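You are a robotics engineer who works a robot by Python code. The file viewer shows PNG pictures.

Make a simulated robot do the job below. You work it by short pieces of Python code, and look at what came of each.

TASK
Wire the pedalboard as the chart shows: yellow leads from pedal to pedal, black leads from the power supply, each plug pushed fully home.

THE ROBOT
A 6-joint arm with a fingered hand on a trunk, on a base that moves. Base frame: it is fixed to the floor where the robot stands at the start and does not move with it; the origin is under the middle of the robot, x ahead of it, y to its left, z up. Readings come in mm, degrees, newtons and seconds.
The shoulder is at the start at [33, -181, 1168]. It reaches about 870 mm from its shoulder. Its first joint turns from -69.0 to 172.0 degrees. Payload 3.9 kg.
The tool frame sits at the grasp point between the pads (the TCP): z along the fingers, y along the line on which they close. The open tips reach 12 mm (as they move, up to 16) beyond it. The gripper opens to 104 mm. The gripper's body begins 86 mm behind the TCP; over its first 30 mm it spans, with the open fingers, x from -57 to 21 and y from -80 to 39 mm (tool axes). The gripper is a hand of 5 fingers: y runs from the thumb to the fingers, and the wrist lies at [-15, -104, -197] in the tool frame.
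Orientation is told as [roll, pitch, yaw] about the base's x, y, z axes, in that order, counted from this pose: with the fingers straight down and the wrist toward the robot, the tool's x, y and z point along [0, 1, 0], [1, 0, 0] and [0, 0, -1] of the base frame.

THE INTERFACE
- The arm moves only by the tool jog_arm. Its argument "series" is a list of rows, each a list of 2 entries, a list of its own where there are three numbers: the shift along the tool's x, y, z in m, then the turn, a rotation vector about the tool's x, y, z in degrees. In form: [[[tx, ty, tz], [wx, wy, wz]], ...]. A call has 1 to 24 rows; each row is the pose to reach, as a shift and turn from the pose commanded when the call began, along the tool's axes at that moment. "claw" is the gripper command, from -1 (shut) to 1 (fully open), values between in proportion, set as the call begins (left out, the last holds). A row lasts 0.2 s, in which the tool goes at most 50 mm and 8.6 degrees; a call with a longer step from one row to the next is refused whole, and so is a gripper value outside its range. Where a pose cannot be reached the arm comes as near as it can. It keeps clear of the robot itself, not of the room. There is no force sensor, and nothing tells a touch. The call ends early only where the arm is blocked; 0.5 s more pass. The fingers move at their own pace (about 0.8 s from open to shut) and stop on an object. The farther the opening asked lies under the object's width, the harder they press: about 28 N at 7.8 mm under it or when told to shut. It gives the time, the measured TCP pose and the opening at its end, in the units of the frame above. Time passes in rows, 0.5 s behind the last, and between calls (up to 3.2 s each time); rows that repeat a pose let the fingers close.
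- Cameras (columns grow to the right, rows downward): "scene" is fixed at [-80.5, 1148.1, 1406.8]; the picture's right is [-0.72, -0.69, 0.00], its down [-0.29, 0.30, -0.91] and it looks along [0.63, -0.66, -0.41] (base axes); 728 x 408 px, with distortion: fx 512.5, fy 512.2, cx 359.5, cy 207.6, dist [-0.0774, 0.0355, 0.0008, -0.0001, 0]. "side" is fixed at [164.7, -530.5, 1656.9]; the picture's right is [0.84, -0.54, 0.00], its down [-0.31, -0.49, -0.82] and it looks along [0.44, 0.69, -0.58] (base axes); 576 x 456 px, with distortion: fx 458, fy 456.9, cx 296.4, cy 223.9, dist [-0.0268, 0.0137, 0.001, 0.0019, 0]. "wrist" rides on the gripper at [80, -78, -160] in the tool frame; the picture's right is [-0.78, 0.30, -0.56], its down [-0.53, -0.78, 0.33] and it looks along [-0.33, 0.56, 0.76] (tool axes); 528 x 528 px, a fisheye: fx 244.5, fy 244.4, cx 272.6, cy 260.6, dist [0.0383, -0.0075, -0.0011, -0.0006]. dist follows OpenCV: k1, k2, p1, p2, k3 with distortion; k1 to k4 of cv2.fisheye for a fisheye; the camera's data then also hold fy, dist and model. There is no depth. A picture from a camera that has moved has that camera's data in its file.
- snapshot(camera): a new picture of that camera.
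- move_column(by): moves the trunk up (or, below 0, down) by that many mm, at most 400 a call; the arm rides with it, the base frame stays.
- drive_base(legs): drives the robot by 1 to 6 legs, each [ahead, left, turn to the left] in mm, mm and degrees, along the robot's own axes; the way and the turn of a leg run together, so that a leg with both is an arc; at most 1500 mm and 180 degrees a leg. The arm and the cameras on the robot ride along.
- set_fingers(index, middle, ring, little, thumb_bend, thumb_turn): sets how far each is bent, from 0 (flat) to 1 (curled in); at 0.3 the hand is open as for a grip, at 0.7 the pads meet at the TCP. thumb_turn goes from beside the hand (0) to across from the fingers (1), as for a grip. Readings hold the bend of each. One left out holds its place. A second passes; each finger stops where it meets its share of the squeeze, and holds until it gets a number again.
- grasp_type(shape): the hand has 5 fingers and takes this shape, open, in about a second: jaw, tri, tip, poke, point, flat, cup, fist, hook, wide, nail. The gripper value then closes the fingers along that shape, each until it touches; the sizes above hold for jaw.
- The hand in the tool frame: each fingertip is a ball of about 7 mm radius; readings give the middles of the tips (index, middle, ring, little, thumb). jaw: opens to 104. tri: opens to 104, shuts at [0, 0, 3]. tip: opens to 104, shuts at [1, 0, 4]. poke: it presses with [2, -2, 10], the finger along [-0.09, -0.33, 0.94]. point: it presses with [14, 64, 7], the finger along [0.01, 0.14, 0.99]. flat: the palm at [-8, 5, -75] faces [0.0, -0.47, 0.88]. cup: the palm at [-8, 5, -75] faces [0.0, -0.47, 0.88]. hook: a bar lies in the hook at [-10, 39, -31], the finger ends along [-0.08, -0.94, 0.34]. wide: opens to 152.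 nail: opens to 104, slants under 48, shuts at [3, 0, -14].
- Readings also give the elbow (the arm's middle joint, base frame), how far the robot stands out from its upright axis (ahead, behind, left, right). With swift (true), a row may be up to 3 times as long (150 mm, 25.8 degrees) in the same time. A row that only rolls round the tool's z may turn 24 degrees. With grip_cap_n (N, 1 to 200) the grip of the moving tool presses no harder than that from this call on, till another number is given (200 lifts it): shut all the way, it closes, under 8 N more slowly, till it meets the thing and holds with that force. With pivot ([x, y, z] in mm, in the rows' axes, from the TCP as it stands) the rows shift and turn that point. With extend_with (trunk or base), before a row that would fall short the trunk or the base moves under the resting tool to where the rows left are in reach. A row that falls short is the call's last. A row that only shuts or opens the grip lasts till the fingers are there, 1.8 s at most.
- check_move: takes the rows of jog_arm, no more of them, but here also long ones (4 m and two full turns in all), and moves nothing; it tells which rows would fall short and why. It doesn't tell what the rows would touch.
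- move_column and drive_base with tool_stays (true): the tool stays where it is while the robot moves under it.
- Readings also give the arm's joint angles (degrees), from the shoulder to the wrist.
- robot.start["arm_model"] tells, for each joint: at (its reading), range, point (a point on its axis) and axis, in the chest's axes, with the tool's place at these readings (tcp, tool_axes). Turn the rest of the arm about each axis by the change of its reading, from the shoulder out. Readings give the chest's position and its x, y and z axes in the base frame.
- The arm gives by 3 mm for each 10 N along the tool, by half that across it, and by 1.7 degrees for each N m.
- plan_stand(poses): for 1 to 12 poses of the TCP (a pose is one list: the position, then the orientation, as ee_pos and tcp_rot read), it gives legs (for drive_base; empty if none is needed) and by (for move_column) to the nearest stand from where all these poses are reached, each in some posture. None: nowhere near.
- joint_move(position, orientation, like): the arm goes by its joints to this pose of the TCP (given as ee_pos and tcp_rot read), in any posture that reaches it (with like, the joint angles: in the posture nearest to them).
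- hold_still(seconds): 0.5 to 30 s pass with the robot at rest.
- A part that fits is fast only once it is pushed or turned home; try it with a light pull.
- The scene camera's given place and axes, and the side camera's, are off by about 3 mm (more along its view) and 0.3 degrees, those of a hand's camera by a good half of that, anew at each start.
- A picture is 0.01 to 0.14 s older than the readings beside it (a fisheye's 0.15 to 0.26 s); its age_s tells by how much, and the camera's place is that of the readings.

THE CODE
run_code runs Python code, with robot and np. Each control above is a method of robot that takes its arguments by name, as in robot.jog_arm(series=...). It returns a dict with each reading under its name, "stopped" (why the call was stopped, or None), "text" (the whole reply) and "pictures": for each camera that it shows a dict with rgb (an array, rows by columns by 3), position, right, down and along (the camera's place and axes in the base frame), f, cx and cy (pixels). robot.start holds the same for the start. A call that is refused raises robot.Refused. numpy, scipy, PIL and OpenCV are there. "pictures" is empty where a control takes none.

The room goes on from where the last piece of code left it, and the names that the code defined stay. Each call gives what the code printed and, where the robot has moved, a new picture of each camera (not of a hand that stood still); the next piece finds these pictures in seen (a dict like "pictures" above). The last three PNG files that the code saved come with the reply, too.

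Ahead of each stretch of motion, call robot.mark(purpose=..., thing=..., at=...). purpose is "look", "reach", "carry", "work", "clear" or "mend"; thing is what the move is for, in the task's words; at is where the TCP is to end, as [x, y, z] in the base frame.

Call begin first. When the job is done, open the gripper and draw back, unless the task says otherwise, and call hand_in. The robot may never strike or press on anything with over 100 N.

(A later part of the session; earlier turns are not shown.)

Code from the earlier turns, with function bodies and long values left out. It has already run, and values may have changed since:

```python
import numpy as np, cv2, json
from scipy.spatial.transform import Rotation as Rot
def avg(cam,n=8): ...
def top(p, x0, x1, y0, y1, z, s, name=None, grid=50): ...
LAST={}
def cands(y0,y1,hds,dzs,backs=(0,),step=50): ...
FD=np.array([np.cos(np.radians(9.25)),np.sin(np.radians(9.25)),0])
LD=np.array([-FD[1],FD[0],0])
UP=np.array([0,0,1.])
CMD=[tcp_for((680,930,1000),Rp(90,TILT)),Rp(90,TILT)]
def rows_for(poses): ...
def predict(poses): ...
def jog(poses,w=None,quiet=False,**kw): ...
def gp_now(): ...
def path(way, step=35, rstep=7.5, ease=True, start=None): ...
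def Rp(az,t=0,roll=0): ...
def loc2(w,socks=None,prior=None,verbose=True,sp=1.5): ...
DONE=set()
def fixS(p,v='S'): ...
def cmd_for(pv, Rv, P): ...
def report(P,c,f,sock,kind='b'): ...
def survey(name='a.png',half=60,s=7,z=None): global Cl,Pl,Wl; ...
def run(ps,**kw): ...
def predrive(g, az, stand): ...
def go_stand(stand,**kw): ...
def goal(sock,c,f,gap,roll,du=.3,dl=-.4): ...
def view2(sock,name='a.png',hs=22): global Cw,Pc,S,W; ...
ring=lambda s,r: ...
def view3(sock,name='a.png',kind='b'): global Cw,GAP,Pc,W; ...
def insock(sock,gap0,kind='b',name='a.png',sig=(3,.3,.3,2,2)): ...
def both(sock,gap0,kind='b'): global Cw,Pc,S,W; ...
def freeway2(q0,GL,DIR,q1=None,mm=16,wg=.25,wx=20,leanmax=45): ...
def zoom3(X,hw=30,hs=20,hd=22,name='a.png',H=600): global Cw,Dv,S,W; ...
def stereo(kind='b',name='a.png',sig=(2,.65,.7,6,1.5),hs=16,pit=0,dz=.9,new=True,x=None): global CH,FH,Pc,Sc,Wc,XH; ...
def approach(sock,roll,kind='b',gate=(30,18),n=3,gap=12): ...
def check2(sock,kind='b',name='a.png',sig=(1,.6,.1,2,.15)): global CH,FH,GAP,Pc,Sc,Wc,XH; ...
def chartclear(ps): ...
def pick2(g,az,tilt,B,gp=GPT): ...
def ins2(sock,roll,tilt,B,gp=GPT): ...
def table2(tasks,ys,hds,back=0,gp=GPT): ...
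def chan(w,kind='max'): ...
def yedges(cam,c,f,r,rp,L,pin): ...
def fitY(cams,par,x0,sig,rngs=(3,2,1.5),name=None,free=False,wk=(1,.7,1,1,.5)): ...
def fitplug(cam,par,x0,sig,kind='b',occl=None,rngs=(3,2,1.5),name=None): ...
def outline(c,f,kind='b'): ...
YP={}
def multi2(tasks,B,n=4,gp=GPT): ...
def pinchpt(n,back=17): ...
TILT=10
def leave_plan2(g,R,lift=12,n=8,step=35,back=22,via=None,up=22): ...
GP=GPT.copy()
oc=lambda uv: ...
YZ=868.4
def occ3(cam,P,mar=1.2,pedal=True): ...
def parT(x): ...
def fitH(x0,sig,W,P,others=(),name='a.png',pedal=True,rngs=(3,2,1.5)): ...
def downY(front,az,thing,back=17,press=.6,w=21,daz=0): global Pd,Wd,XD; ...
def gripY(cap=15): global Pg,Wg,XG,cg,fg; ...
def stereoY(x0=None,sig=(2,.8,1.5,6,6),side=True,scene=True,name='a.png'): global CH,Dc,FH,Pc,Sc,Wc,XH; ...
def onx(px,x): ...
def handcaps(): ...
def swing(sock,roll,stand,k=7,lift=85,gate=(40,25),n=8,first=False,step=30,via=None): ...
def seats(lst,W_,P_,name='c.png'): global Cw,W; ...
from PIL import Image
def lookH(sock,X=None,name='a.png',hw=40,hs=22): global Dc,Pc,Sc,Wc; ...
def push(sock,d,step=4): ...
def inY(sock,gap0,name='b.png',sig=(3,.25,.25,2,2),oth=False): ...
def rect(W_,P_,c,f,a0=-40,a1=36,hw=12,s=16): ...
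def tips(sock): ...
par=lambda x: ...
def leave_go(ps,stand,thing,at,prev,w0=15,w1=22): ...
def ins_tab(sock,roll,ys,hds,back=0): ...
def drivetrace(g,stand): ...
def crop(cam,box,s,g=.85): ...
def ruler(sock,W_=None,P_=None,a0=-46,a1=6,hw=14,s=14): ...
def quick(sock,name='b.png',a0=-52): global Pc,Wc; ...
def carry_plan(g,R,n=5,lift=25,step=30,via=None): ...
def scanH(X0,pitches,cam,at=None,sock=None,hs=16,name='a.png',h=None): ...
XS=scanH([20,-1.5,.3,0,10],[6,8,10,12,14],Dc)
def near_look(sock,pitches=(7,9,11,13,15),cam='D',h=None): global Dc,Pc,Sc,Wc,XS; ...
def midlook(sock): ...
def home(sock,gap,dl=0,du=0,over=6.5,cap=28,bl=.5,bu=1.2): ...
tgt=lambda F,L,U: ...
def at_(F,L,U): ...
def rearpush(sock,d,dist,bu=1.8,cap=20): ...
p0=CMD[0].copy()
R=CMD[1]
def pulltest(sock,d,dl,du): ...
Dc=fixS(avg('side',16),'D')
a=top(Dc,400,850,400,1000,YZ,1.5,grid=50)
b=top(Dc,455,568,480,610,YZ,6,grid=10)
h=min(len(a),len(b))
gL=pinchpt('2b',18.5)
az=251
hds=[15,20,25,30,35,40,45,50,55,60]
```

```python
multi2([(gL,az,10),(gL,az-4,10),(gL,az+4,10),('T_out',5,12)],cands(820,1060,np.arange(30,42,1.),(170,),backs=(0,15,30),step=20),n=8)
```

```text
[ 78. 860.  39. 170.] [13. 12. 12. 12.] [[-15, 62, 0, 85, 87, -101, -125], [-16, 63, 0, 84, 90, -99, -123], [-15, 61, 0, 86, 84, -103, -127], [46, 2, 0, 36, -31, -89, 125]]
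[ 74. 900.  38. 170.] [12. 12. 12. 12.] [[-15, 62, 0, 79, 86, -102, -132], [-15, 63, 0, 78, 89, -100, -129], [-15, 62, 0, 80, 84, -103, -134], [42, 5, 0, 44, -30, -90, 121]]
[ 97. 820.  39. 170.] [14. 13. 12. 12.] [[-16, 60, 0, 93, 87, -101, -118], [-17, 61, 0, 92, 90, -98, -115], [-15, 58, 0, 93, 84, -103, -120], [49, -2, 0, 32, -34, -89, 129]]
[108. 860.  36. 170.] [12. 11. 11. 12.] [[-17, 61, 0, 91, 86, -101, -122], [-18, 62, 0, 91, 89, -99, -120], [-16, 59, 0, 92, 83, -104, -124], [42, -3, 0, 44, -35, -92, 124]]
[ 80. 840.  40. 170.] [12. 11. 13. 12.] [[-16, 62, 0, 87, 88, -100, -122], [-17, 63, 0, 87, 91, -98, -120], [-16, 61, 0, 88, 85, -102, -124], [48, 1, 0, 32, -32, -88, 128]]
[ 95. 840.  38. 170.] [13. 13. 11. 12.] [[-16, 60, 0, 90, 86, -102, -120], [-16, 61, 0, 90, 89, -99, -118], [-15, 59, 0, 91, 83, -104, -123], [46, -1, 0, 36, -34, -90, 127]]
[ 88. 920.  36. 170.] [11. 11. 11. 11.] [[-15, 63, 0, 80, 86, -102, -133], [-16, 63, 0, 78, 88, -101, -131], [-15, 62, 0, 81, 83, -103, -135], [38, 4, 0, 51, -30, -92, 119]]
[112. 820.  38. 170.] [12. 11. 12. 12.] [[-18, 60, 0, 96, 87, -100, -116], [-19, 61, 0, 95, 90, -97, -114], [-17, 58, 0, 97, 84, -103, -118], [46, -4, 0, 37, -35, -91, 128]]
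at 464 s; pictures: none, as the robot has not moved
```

```python
def chk(ps):
    ix=np.unique(np.linspace(0,len(ps)-1,min(24,len(ps))).round().astype(int));r=robot.check_move(series=rows_for([ps[i] for i in ix]));print(r['text'].split('\n')[0][:300])
stand=(88,880,37.2)
gv,azv=predrive(gL+UP*46,az,stand);print(gv,azv)
ps=leave_plan2(gv,Rp(azv,TILT),lift=50,n=8);chk(ps);print(drivetrace(gv,stand))
```

```text
[469.93 555.21 914.4 ] 237.2
   [718. 753. 950.] FLU [-82. 133.  48.] az 32 lean 3 xz 0.01
   [695. 725. 964.] FLU [-109.  108.   62.] az 61 lean 13 xz -0.13
   [664. 696. 972.] FLU [-144.   86.   71.] az 95 lean 24 xz -0.22
   [631. 665. 973.] FLU [-182.   60.   72.] az 130 lean 34 xz -0.19
   [596. 632. 967.] FLU [-222.   33.   65.] az 162 lean 38 xz -0.0
   [559. 599. 952.] FLU [-263.    7.   51.] az 191 lean 35 xz 0.22
   [516. 573. 932.] FLU [-310.  -13.   31.] az 217 lean 24 xz 0.3
   [470. 555. 914.] FLU [-359.  -22.   13.] az 237 lean 10 xz 0.17
38 (array([ -23.,   75.,    0.,   91.,  100.,  -95., -123.]), np.float64(14.8)) 15.221264235350539
would fall short: row 19 (row 19: the arm can't take that pose from this posture; short by 26.0 mm and 317.0 degrees; another posture of the arm reaches the last pose; with extend_with the robot looks for a place from which the rows are in reach)
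[[-359.0, -22.0, 13.0], [-343.0, -25.0, 13.0], [-327.0, -26.0, 13.0], [-313.0, -26.0, 13.0], [-299.0, -25.0, 13.0], [-287.0, -24.0, 13.0]]
at 464 s; pictures: scene, wrist, side
```

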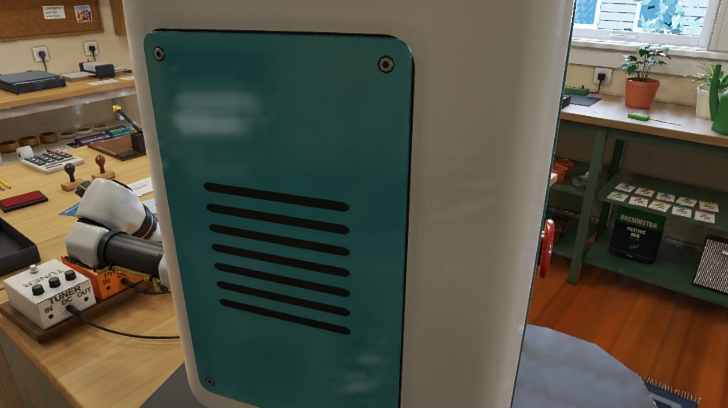

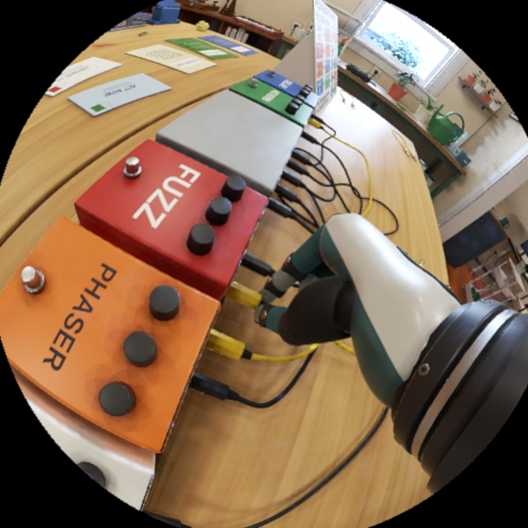

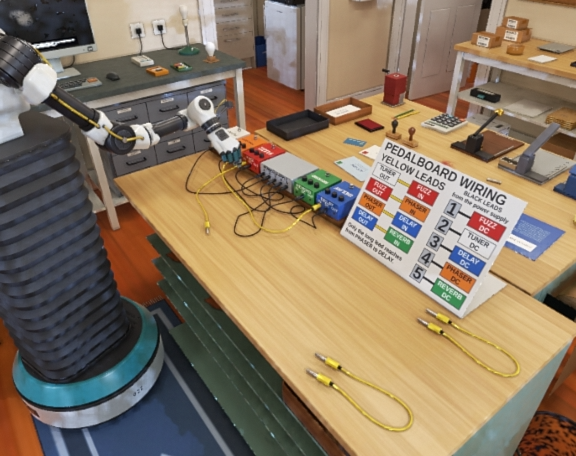

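```python
def chk(ps):
    ix=np.unique(np.linspace(0,len(ps)-1,min(24,len(ps))).round().astype(int));rows=rows_for([ps[i] for i in ix]);prev=np.zeros(3)
    for row in rows:
        v=np.array(row[1]);n=np.linalg.norm(v)
        if n>90:
            alt=v*(n-360)/n
            if np.linalg.norm(alt-prev)<np.linalg.norm(v-prev): v=alt
        row[1]=[float(a) for a in v];prev=v
    r=robot.check_move(series=rows);print(r['text'].split('\n')[0][:300]);return r['text'].startswith('every')
chk(ps)
```

```text
every row is in reach
at 464 s; pictures: scene, wrist, side
```

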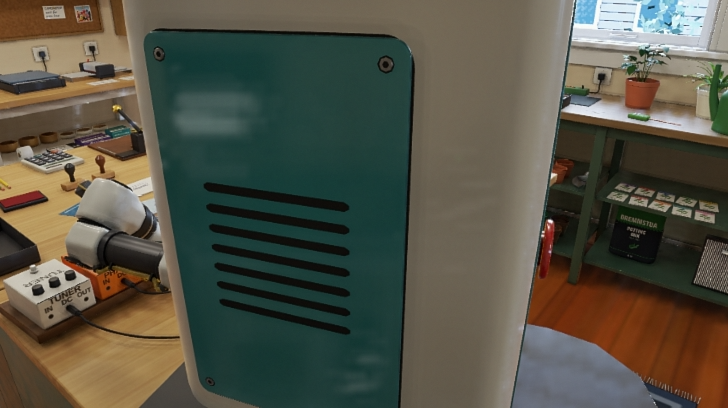

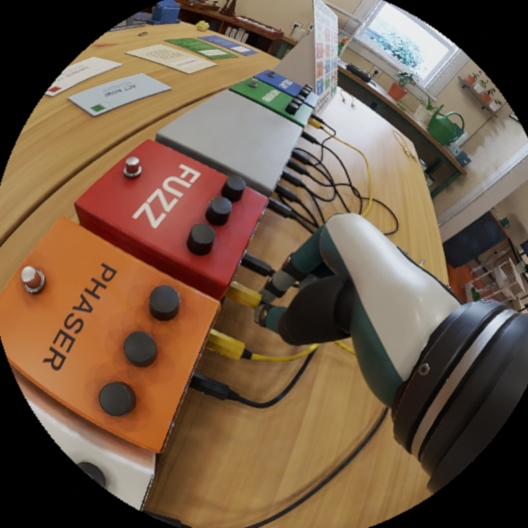

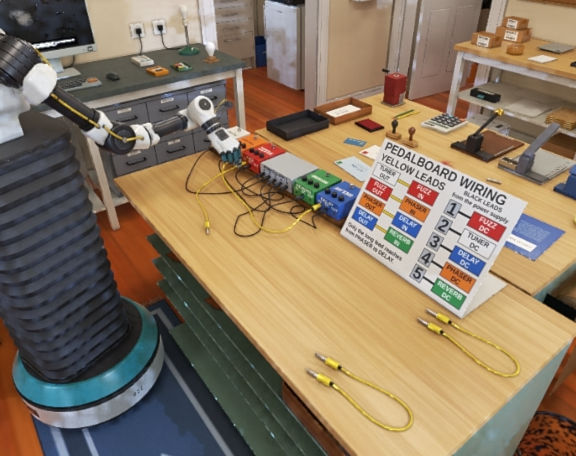

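```python
def leave_go(ps,stand,thing,at,prev,w0=18,w1=23):
    if len(ps)<=22:
        robot.mark(purpose='clear',thing=prev,at=[float(v) for v in ps[-1][0]]);run(ps,w=w1);robot.mark(purpose='reach',thing=thing,at=[float(v) for v in at])
    else:
        k=max(len(ps)-21,9);robot.mark(purpose='clear',thing=prev,at=[float(v) for v in ps[k-1][0]]);r=jog(ps[:k],w=w0,quiet=True);assert not r['stopped']
        robot.mark(purpose='reach',thing=thing,at=[float(v) for v in at]);r=run(ps[k:],w=w1);assert not r['stopped']
    if stand is not None: go_stand(stand)
leave_go(ps,stand,'second plug of the short yellow lead',gL+UP*46-Rp(az,TILT)@GP,'plug in F_in')
im=survey(z=YZ);print(gp_now(),LAST['fingertips'])
```

```text
21 (array([ -23.,   75.,    0.,   91.,  100.,  -95., -123.]), np.float64(14.5))
t 473.5 stopped None pos [471.6 558.  918.3] err(F,L,U) [0.98 1.24 0.13] rot [ 0.31 -0.08  0.1 ] w 23.5 q [-24.8, 77.2, 0.0, 92.1, 102.4, -94.0, -123.0]
{'time': 475.4, 'stopped': None, 'ee_pos': [540.4, 565.1, 918.1], 'tcp_rot': [9.8, -0.1, 160.9], 'width': 23.5, 'joint angles': [-25.1, 77.5, 0.0, 92.2, 102.7, -93.6, -123.0], 'robot x, y, heading': [84.5, 878.1, 37.1]}
cmd-read [-0.9  -0.19  0.02]
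loc-read [0. 0. 0. 0. 0. 0.] | loc-cmd FLU [ 1.59 -0.07 -0.02] [ 0.14  0.03 -0.01] | socks 0  knobs 0 
[538.95 563.33 914.35] [[-0.5, 18.2, 4.2], [-9.3, -4.1, -47.6], [-25.0, -6.9, -56.4], [-35.6, -8.1, -62.3], [-0.5, -19.5, 2.8]]
at 475 s; pictures: scene, wrist, side, a.png
```

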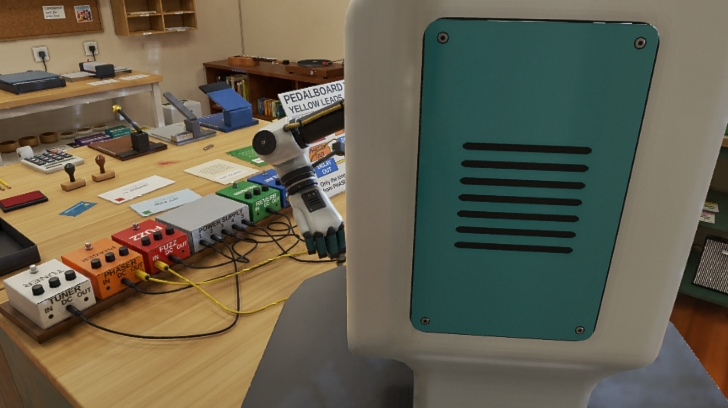

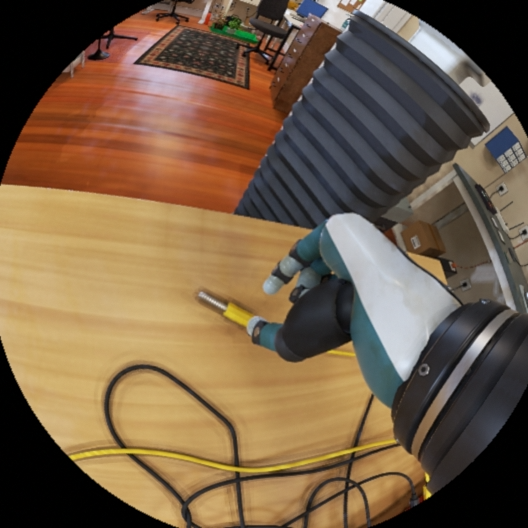

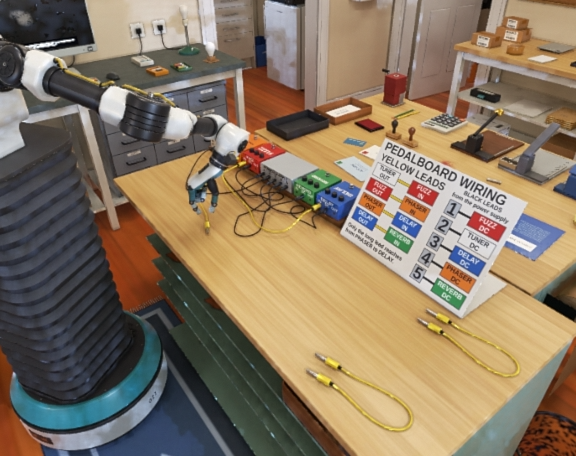

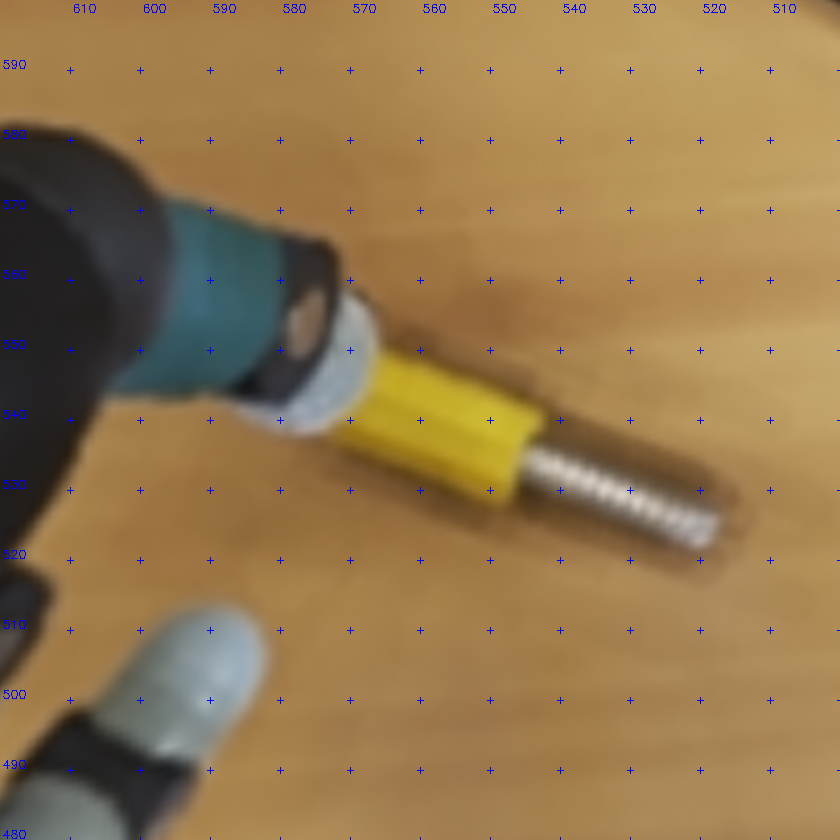

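```python
downY((534.5,545.5),249.5,'second plug of the short yellow lead',back=18,press=1.6,w=23)
assert abs(XD[1])<3 and 15<XD[0]<22
gripY(15)
```

```text
on table [534.64 545.36 248.26] 0.06
6 (array([ -15.,   63.,    0.,   85.,   88., -102., -124.]), np.float64(13.1))
t 476.8 stopped None pos [540.6 566.  872. ] err(F,L,U) [1.09 2.22 0.82] rot [-0.    0.2   0.03] w 23.5 q [-14.9, 62.7, 0.0, 84.5, 88.4, -102.3, -123.8]
loc-read [0. 0. 0. 0. 0. 0.] | loc-cmd FLU [1.31 1.56 1.73] [ 0.01  0.19 -0.01] | socks 0  knobs 0 
d,y,h,yaw,pitch [17.52 -0.49  0.75 -0.77 10.    6.8   3.25] 0.19
[[-0.5, 18.2, 4.2], [-9.3, -4.1, -47.6], [-25.0, -6.9, -56.4], [-35.6, -8.1, -62.3], [-0.5, -19.5, 2.8]] [540.29 563.82 869.15]
t 478.7 stopped None pos [540.4 565.8 872.1] err(F,L,U) [0.86 2.05 0.92] rot [-0.08  0.01  0.03] w 5.2 q [-15.3, 63.0, 0.0, 84.8, 88.5, -101.8, -123.6]
[[3.6, 9.5, 5.1], [-1.2, -12.1, 3.0]]
loc-read [0. 0. 0. 0. 0. 0.] | loc-cmd FLU [0.71 1.67 1.26] [-0.11  0.   -0.02] | socks 0  knobs 0 
d,y,h,yaw,pitch [ 18.06  -1.11   0.75 -18.24  10.     6.55   2.94] 0.12
at 479 s; pictures: scene, wrist, side, b.png, a.png
```

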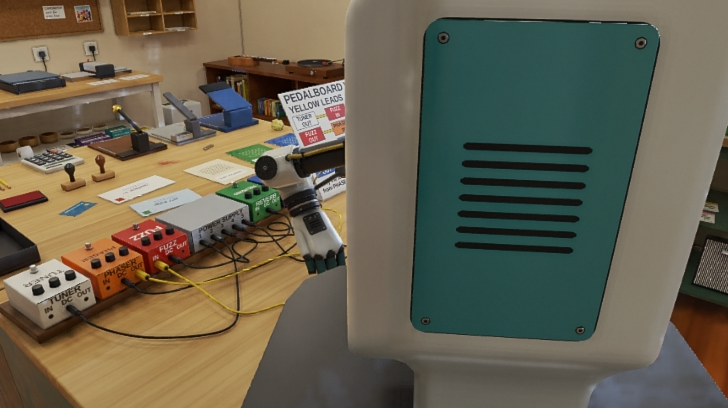

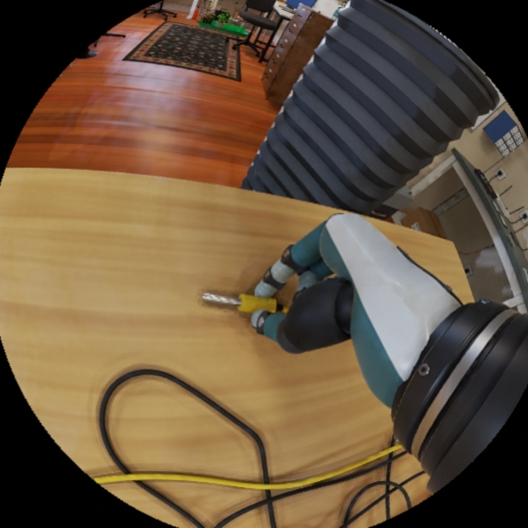

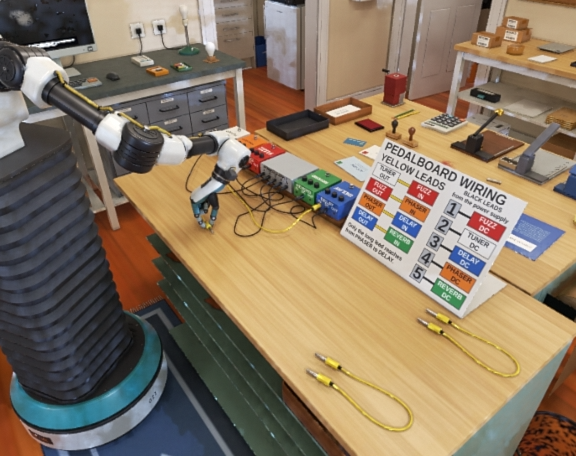

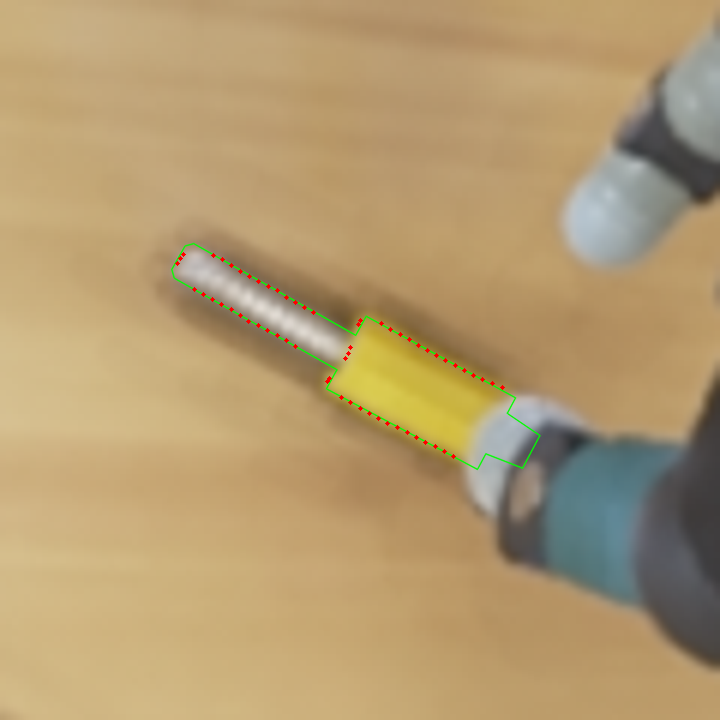

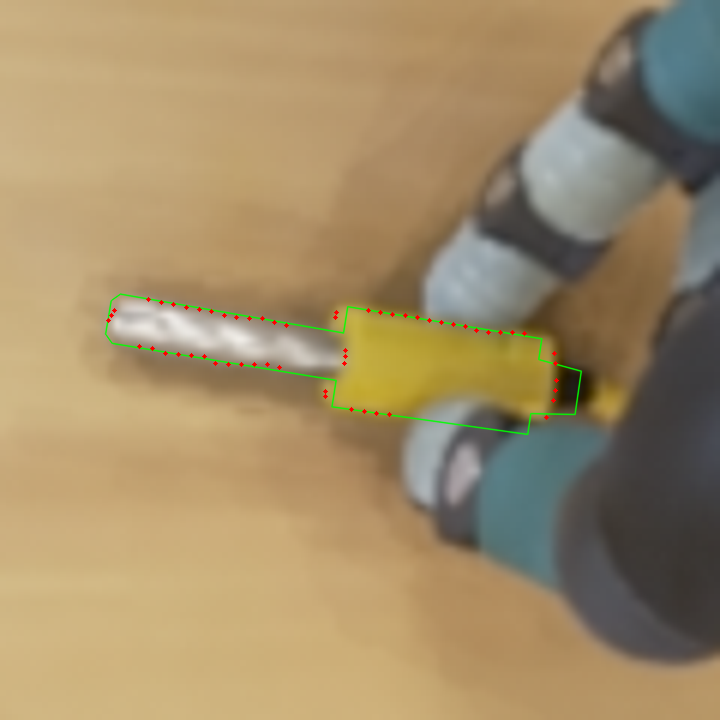

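```python
cg,fg=parT([18,-1,.7,-8,10.5])
ps,at=swing('T_out',5,None,k=8,lift=75,gate=(45,35),first=True);chk(ps)
```

```text
[  30.73   -3.38    0.     71.87  -36.67 -112.78  120.23] 2.219264364083813
   [576. 601. 920.] FLU [-246.    5.   18.] az 229 lean 26 xz 0.33
   [606. 646. 952.] FLU [-210.   45.   50.] az 202 lean 37 xz 0.24
   [627. 697. 975.] FLU [-180.   92.   73.] az 172 lean 39 xz -0.0
   [649. 750. 986.] FLU [-151.  141.   85.] az 137 lean 32 xz -0.16
   [673. 802. 987.] FLU [-119.  188.   85.] az 99 lean 21 xz -0.12
   [694. 849. 976.] FLU [-90. 231.  75.] az 62 lean 15 xz 0.01
   [698. 891. 956.] FLU [-79. 272.  55.] az 29 lean 14 xz 0.1
   [666. 928. 938.] FLU [-105.  314.   36.] az 1 lean 11 xz 0.17
36 (array([  31.,   -3.,    0.,   72.,  -37., -113.,  120.]), np.float64(2.2)) chart 999
every row is in reach
at 479 s; pictures: scene, wrist, side
```

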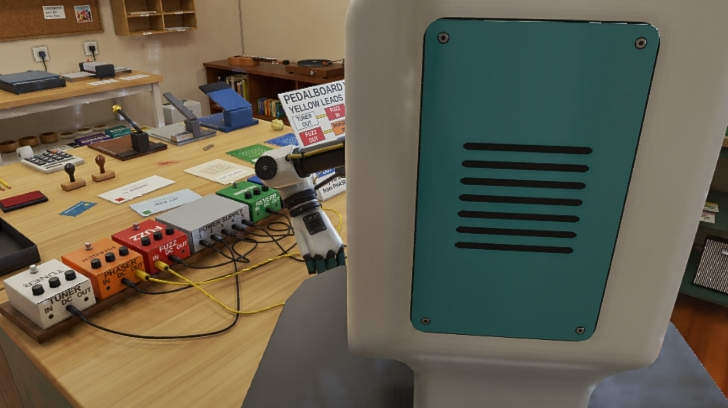

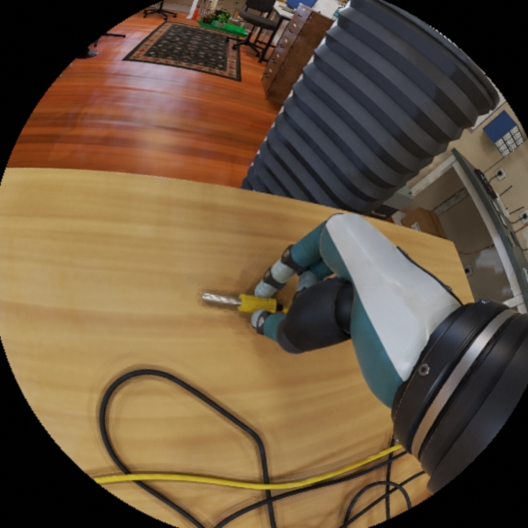

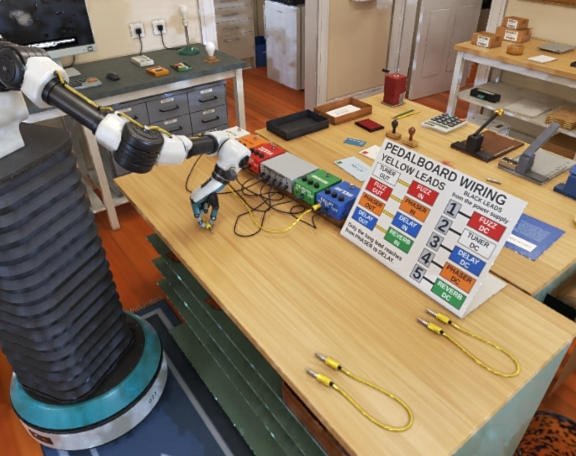

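```python
ps,at=swing('T_out',5,None,k=7,lift=75,gate=(45,35),first=True)
def run2(ps,**kw):
    if len(ps)>21:
        k=len(ps)//2;r=jog(ps[:k],quiet=True,**kw);assert not r['stopped'];ps=ps[k:]
    return run(ps,**kw)
robot.mark(purpose='carry',thing='second plug of the short yellow lead to T_out',at=[float(v) for v in at]);run2(ps)
Wc=avg('wrist',6);Pc=loc2(Wc);Sc=fixS(avg('scene',8));Dc=fixS(avg('side',8),'D');print(np.array(LAST['fingertips'])[[0,4]].tolist())
XH,CH,FH=fitH([18,-1,.7,-12,10],(2,.8,1,10,6),Wc,Pc,[(Sc,1)],name='b.png',rngs=(5,3,2,1.5))
```

```text
[  30.73   -3.38    0.     71.87  -36.67 -112.78  120.23] 2.219264364083813
   [576. 601. 920.] FLU [-246.    5.   18.] az 229 lean 26 xz 0.33
   [606. 646. 952.] FLU [-210.   45.   50.] az 202 lean 37 xz 0.24
   [627. 697. 975.] FLU [-180.   92.   73.] az 172 lean 39 xz -0.0
   [649. 750. 986.] FLU [-151.  141.   85.] az 137 lean 32 xz -0.16
   [673. 802. 987.] FLU [-119.  188.   85.] az 99 lean 21 xz -0.12
   [694. 849. 976.] FLU [-90. 231.  75.] az 62 lean 15 xz 0.01
   [698. 891. 956.] FLU [-79. 272.  55.] az 29 lean 14 xz 0.1
   [666. 928. 938.] FLU [-105.  314.   36.] az 1 lean 11 xz 0.17
32 (array([  27.,    8.,    0.,   85.,  -19., -108.,   90.]), np.float64(6.9)) chart 999
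16 (array([  27.,    8.,    0.,   85.,  -19., -108.,   90.]), np.float64(7.4))
t 486.8 stopped None pos [696.1 889.5 960.8] err(F,L,U) [-0.99  0.53  0.67] rot [-0.06  0.28  0.16] w 6.8 q [26.5, 8.3, 0.0, 84.6, -18.4, -107.3, 90.0]
loc-read [ 1.63  1.22 -0.16  0.08 -0.02 -0.  ] | loc-cmd FLU [0.99 1.19 0.7 ] [0.03 0.29 0.18] | socks 2 0.17 knobs 9 0.1
[[1.7, 10.6, 5.0], [0.9, -11.9, 3.3]]
d,y,h,yaw,pitch [17.64 -0.52  1.6   2.36 14.34  6.56  2.74] 0.15
at 487 s; pictures: scene, wrist, side, b.png
```

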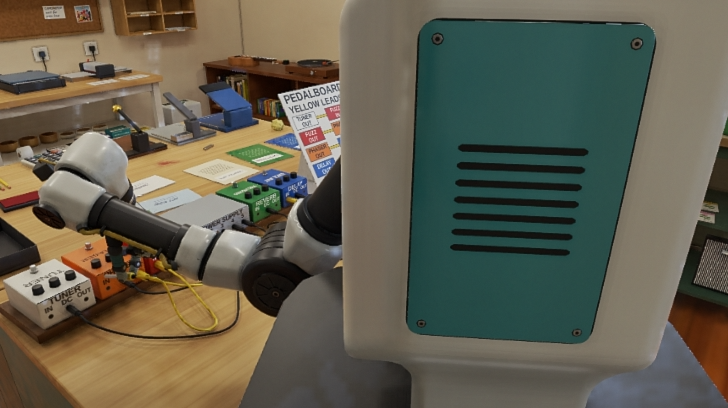

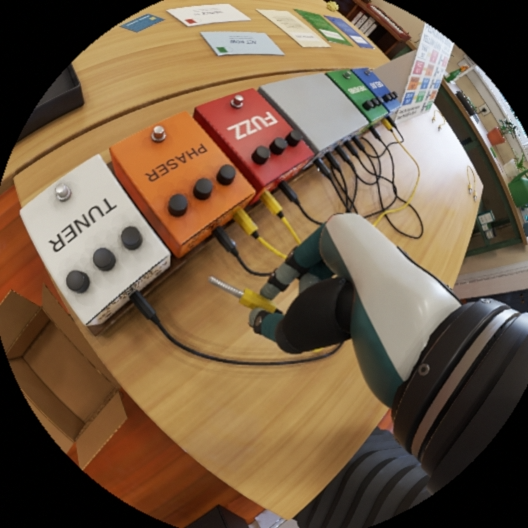

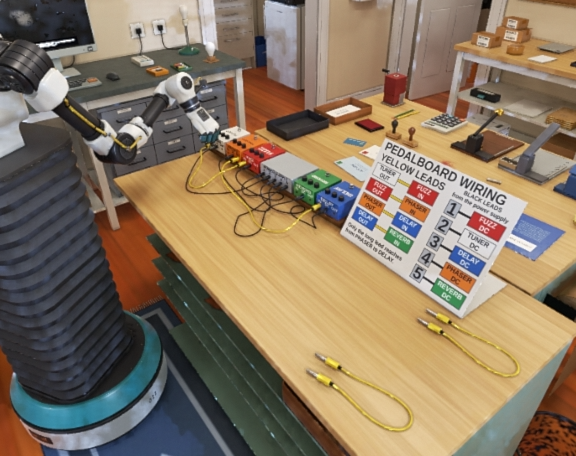

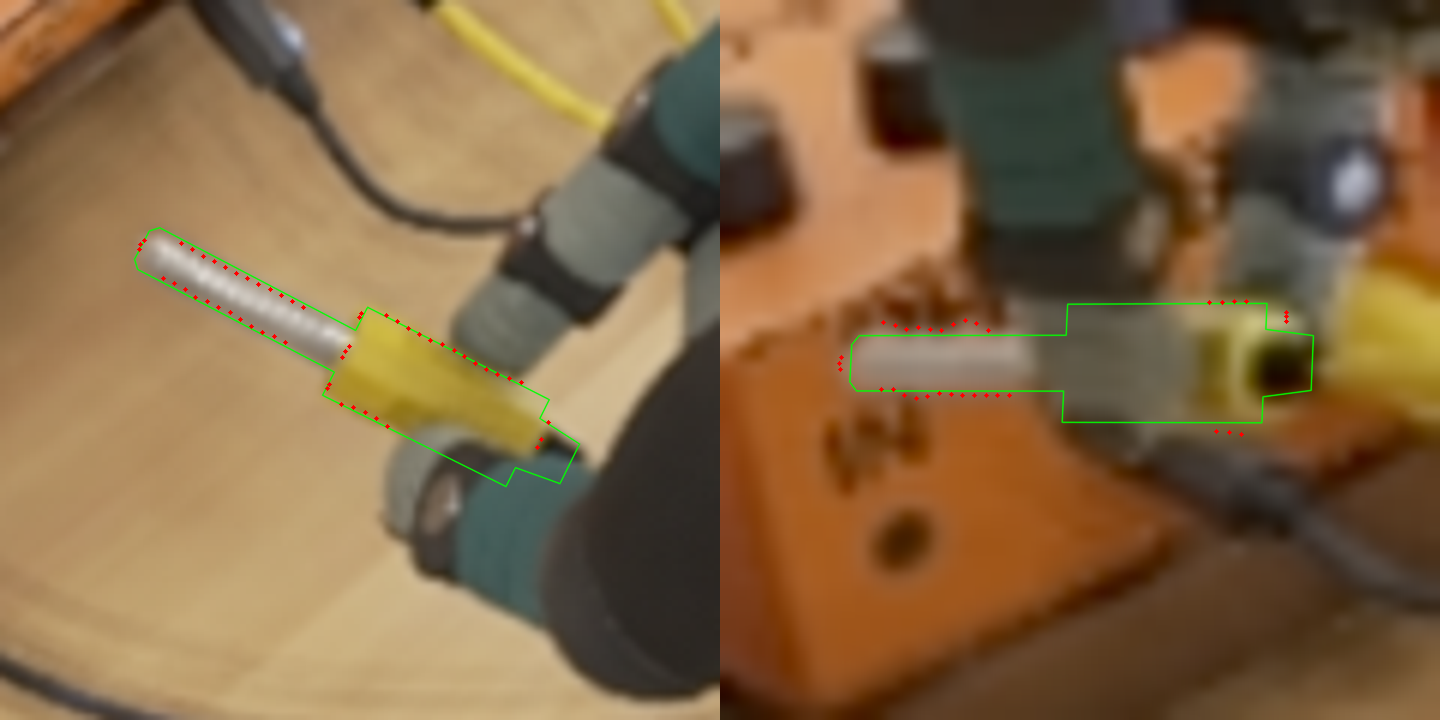

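```python
cg,fg=CH,FH
ps=approach('T_out',5,kind='y',gate=(13,14),n=2,gap=9);assert predict(ps)[1]>3
run(ps);near_look('T_out',pitches=(10,12,14,16,18))
```

```text
[702. 910. 936.] FLU [-72. 290.  35.] az 18 lean 13 xz 0.16
   [700. 933. 917.] FLU [-71. 314.  16.] az 10 lean 15 xz 0.25
   [713. 935. 903.] FLU [-58. 314.   2.] az 10 lean 15 xz 0.25
(array([ 32.,  -1.,   0.,  62., -36., -96., 119.]), np.float64(9.2)) [(array([ 40.79,   1.14,   0.  ,  46.08, -33.85, -89.76, 121.47]), np.float64(24.138438521263843))]
5 (array([ 32.,  -1.,   0.,  62., -36., -96., 119.]), np.float64(9.2))
t 488.3 stopped None pos [712.4 934.7 906. ] err(F,L,U) [ 1.45 -0.11 -0.8 ] rot [-0.01  0.05 -0.25] w 7.5 q [31.5, -1.1, 0.0, 61.8, -35.6, -95.8, 119.1]
loc-read [-0.77  0.16 -0.58 -0.16  0.11  0.17] | loc-cmd FLU [ 0.29  0.53 -1.21] [-0.09  0.18 -0.06] | socks 1 0.19 knobs 9 0.11
[[1.1, 10.5, 3.7], [0.4, -13.3, 2.1]]
[17.16 -0.81  1.6  -5.74 10.    6.47  3.24] 0.17 tip [-10.5   6.1   2.7] dir [7.5 4.7]
[17.1  -0.83  1.6  -4.91 12.    6.5   3.26] 0.17 tip [-10.4   5.6   1.1] dir [6.8 2.7]
[17.03 -0.83  1.6  -4.1  14.    6.52  3.28] 0.173 tip [-10.3   5.1  -0.6] dir [6.1 0.7]
[16.96 -0.83  1.6  -3.3  16.    6.53  3.31] 0.149 tip [-10.3   4.5  -2.3] dir [ 5.5 -1.4]
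[16.88 -0.82  1.6  -2.48 18.    6.53  3.33] 0.192 tip [-10.4   4.   -4. ] dir [ 4.9 -3.4]
at 488 s; pictures: scene, wrist, side, a.png, b.png, c.png
```

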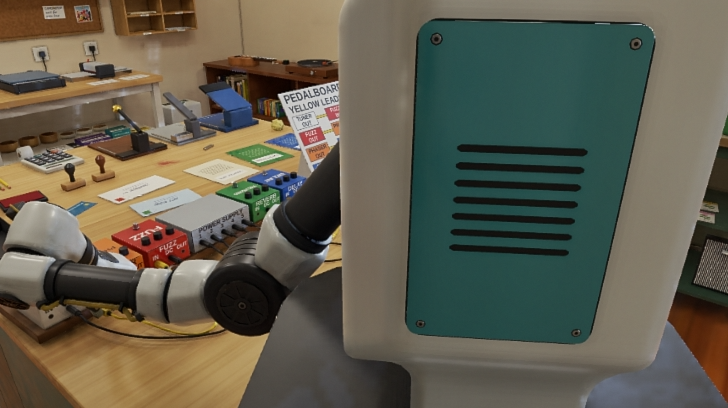

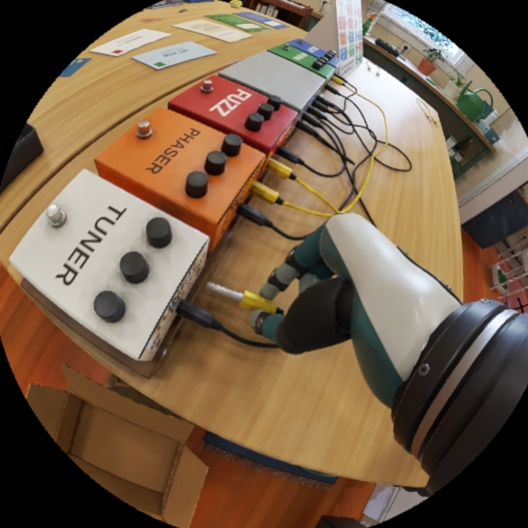

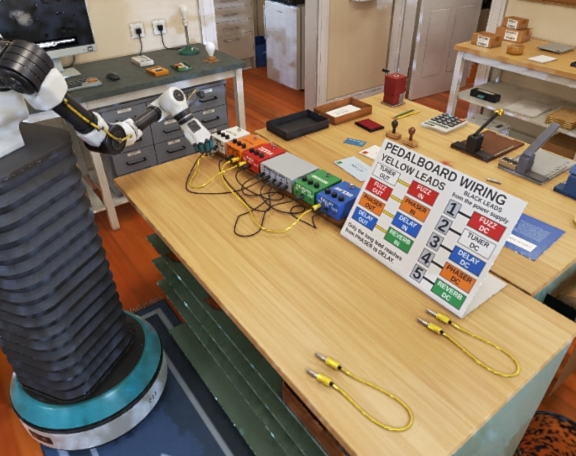

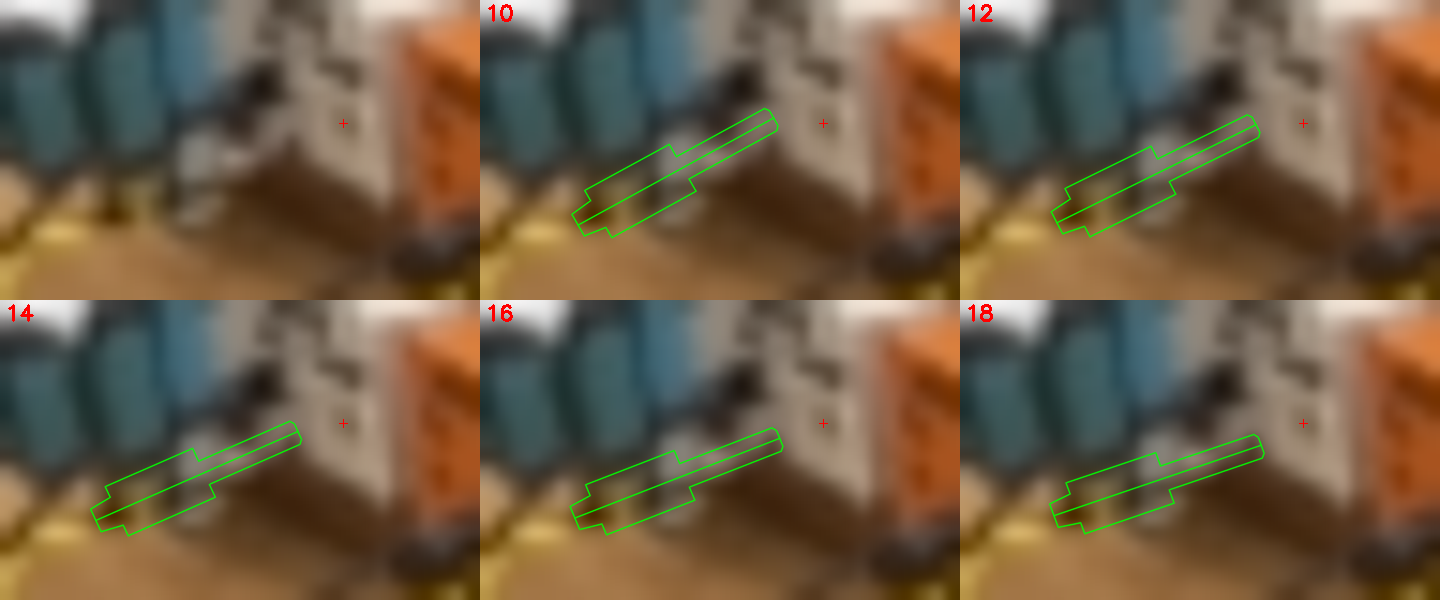

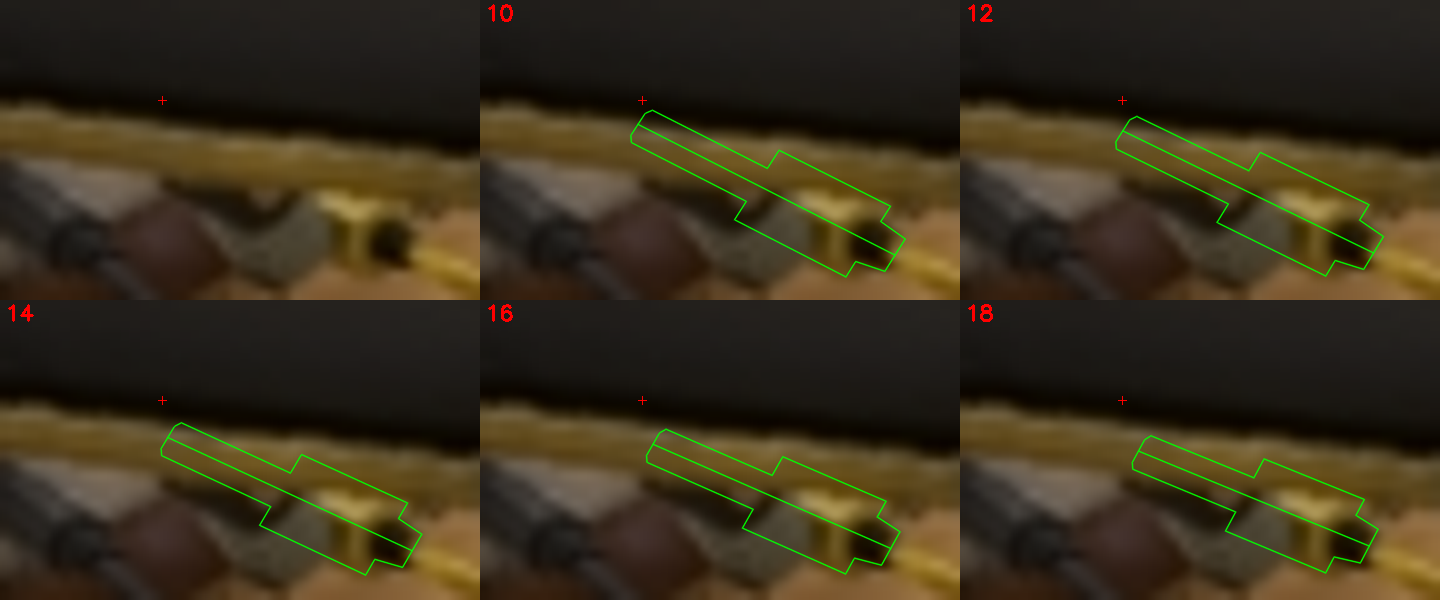

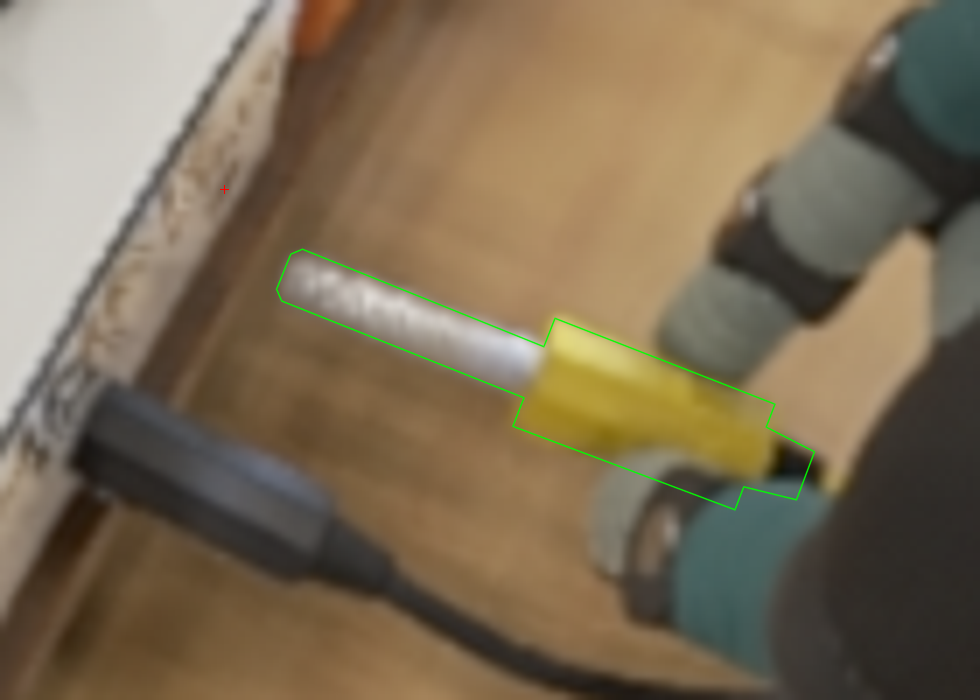

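```python
XH=XS[1]*.35+XS[2]*.65;CH,FH=parT(XH);report(Pc,CH,FH,'T_out','y')
def lineup(sock,roll,gap=3.5,gain=.95):
    c,f=CH,FH;pv,Rv=goal(sock,c,f,30.2+gap,roll);p1,R1=cmd_for(pv,Rv,Pc)
    R2=Rot.from_rotvec(Rot.from_matrix(R1@CMD[1].T).as_rotvec()*gain).as_matrix()@CMD[1];tip=c+30.2*f;p2=p1+R1@tip-R2@tip
    ps=path([(p2+R2@GP,R2)],step=6,rstep=4,ease=False);assert predict(ps+[(p2+45*FD,R2)])[1]>3,predict(ps+[(p2+45*FD,R2)]);return run(ps)
lineup('T_out',5);near_look('T_out',pitches=(10,12,14,16,18))
```

```text
tip-socket FLU [-10.32   5.25  -0.04] front [-40.32   1.89  -0.76] dir L,U deg [6.37 1.38]
2 (array([ 36.,  -1.,   0.,  56., -34., -98., 124.]), np.float64(16.6))
t 489.1 stopped None pos [718.6 936.3 907. ] err(F,L,U) [ 1.33  0.52 -1.46] rot [0.23 0.05 0.22] w 7.6 q [35.7, -0.5, 0.0, 55.5, -33.9, -98.1, 124.1]
loc-read [-1.72 -0.    0.66 -0.1  -0.07  0.19] | loc-cmd FLU [ 0.18  0.58 -0.77] [ 0.16 -0.03  0.4 ] | socks 0  knobs 9 0.13
[[1.1, 10.5, 3.7], [1.0, -12.3, 2.5]]
[17.5  -0.85  1.6  -3.79 10.    6.5   3.34] 0.141 tip [-3.2 -0.2  3.9] dir [-0.1  3.6]
[17.39 -0.86  1.6  -2.92 12.    6.52  3.37] 0.141 tip [-3.3 -0.8  2.1] dir [-0.7  1.5]
[17.27 -0.88  1.6  -2.04 14.    6.54  3.39] 0.153 tip [-3.4 -1.3  0.4] dir [-1.4 -0.6]
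[17.17 -0.89  1.6  -1.16 16.    6.55  3.42] 0.165 tip [-3.6 -1.9 -1.3] dir [-2.1 -2.6]
[17.08 -0.88  1.6  -0.3  18.    6.56  3.44] 0.179 tip [-3.8 -2.4 -3. ] dir [-2.8 -4.7]
at 489 s; pictures: scene, wrist, side, a.png, b.png, c.png
```

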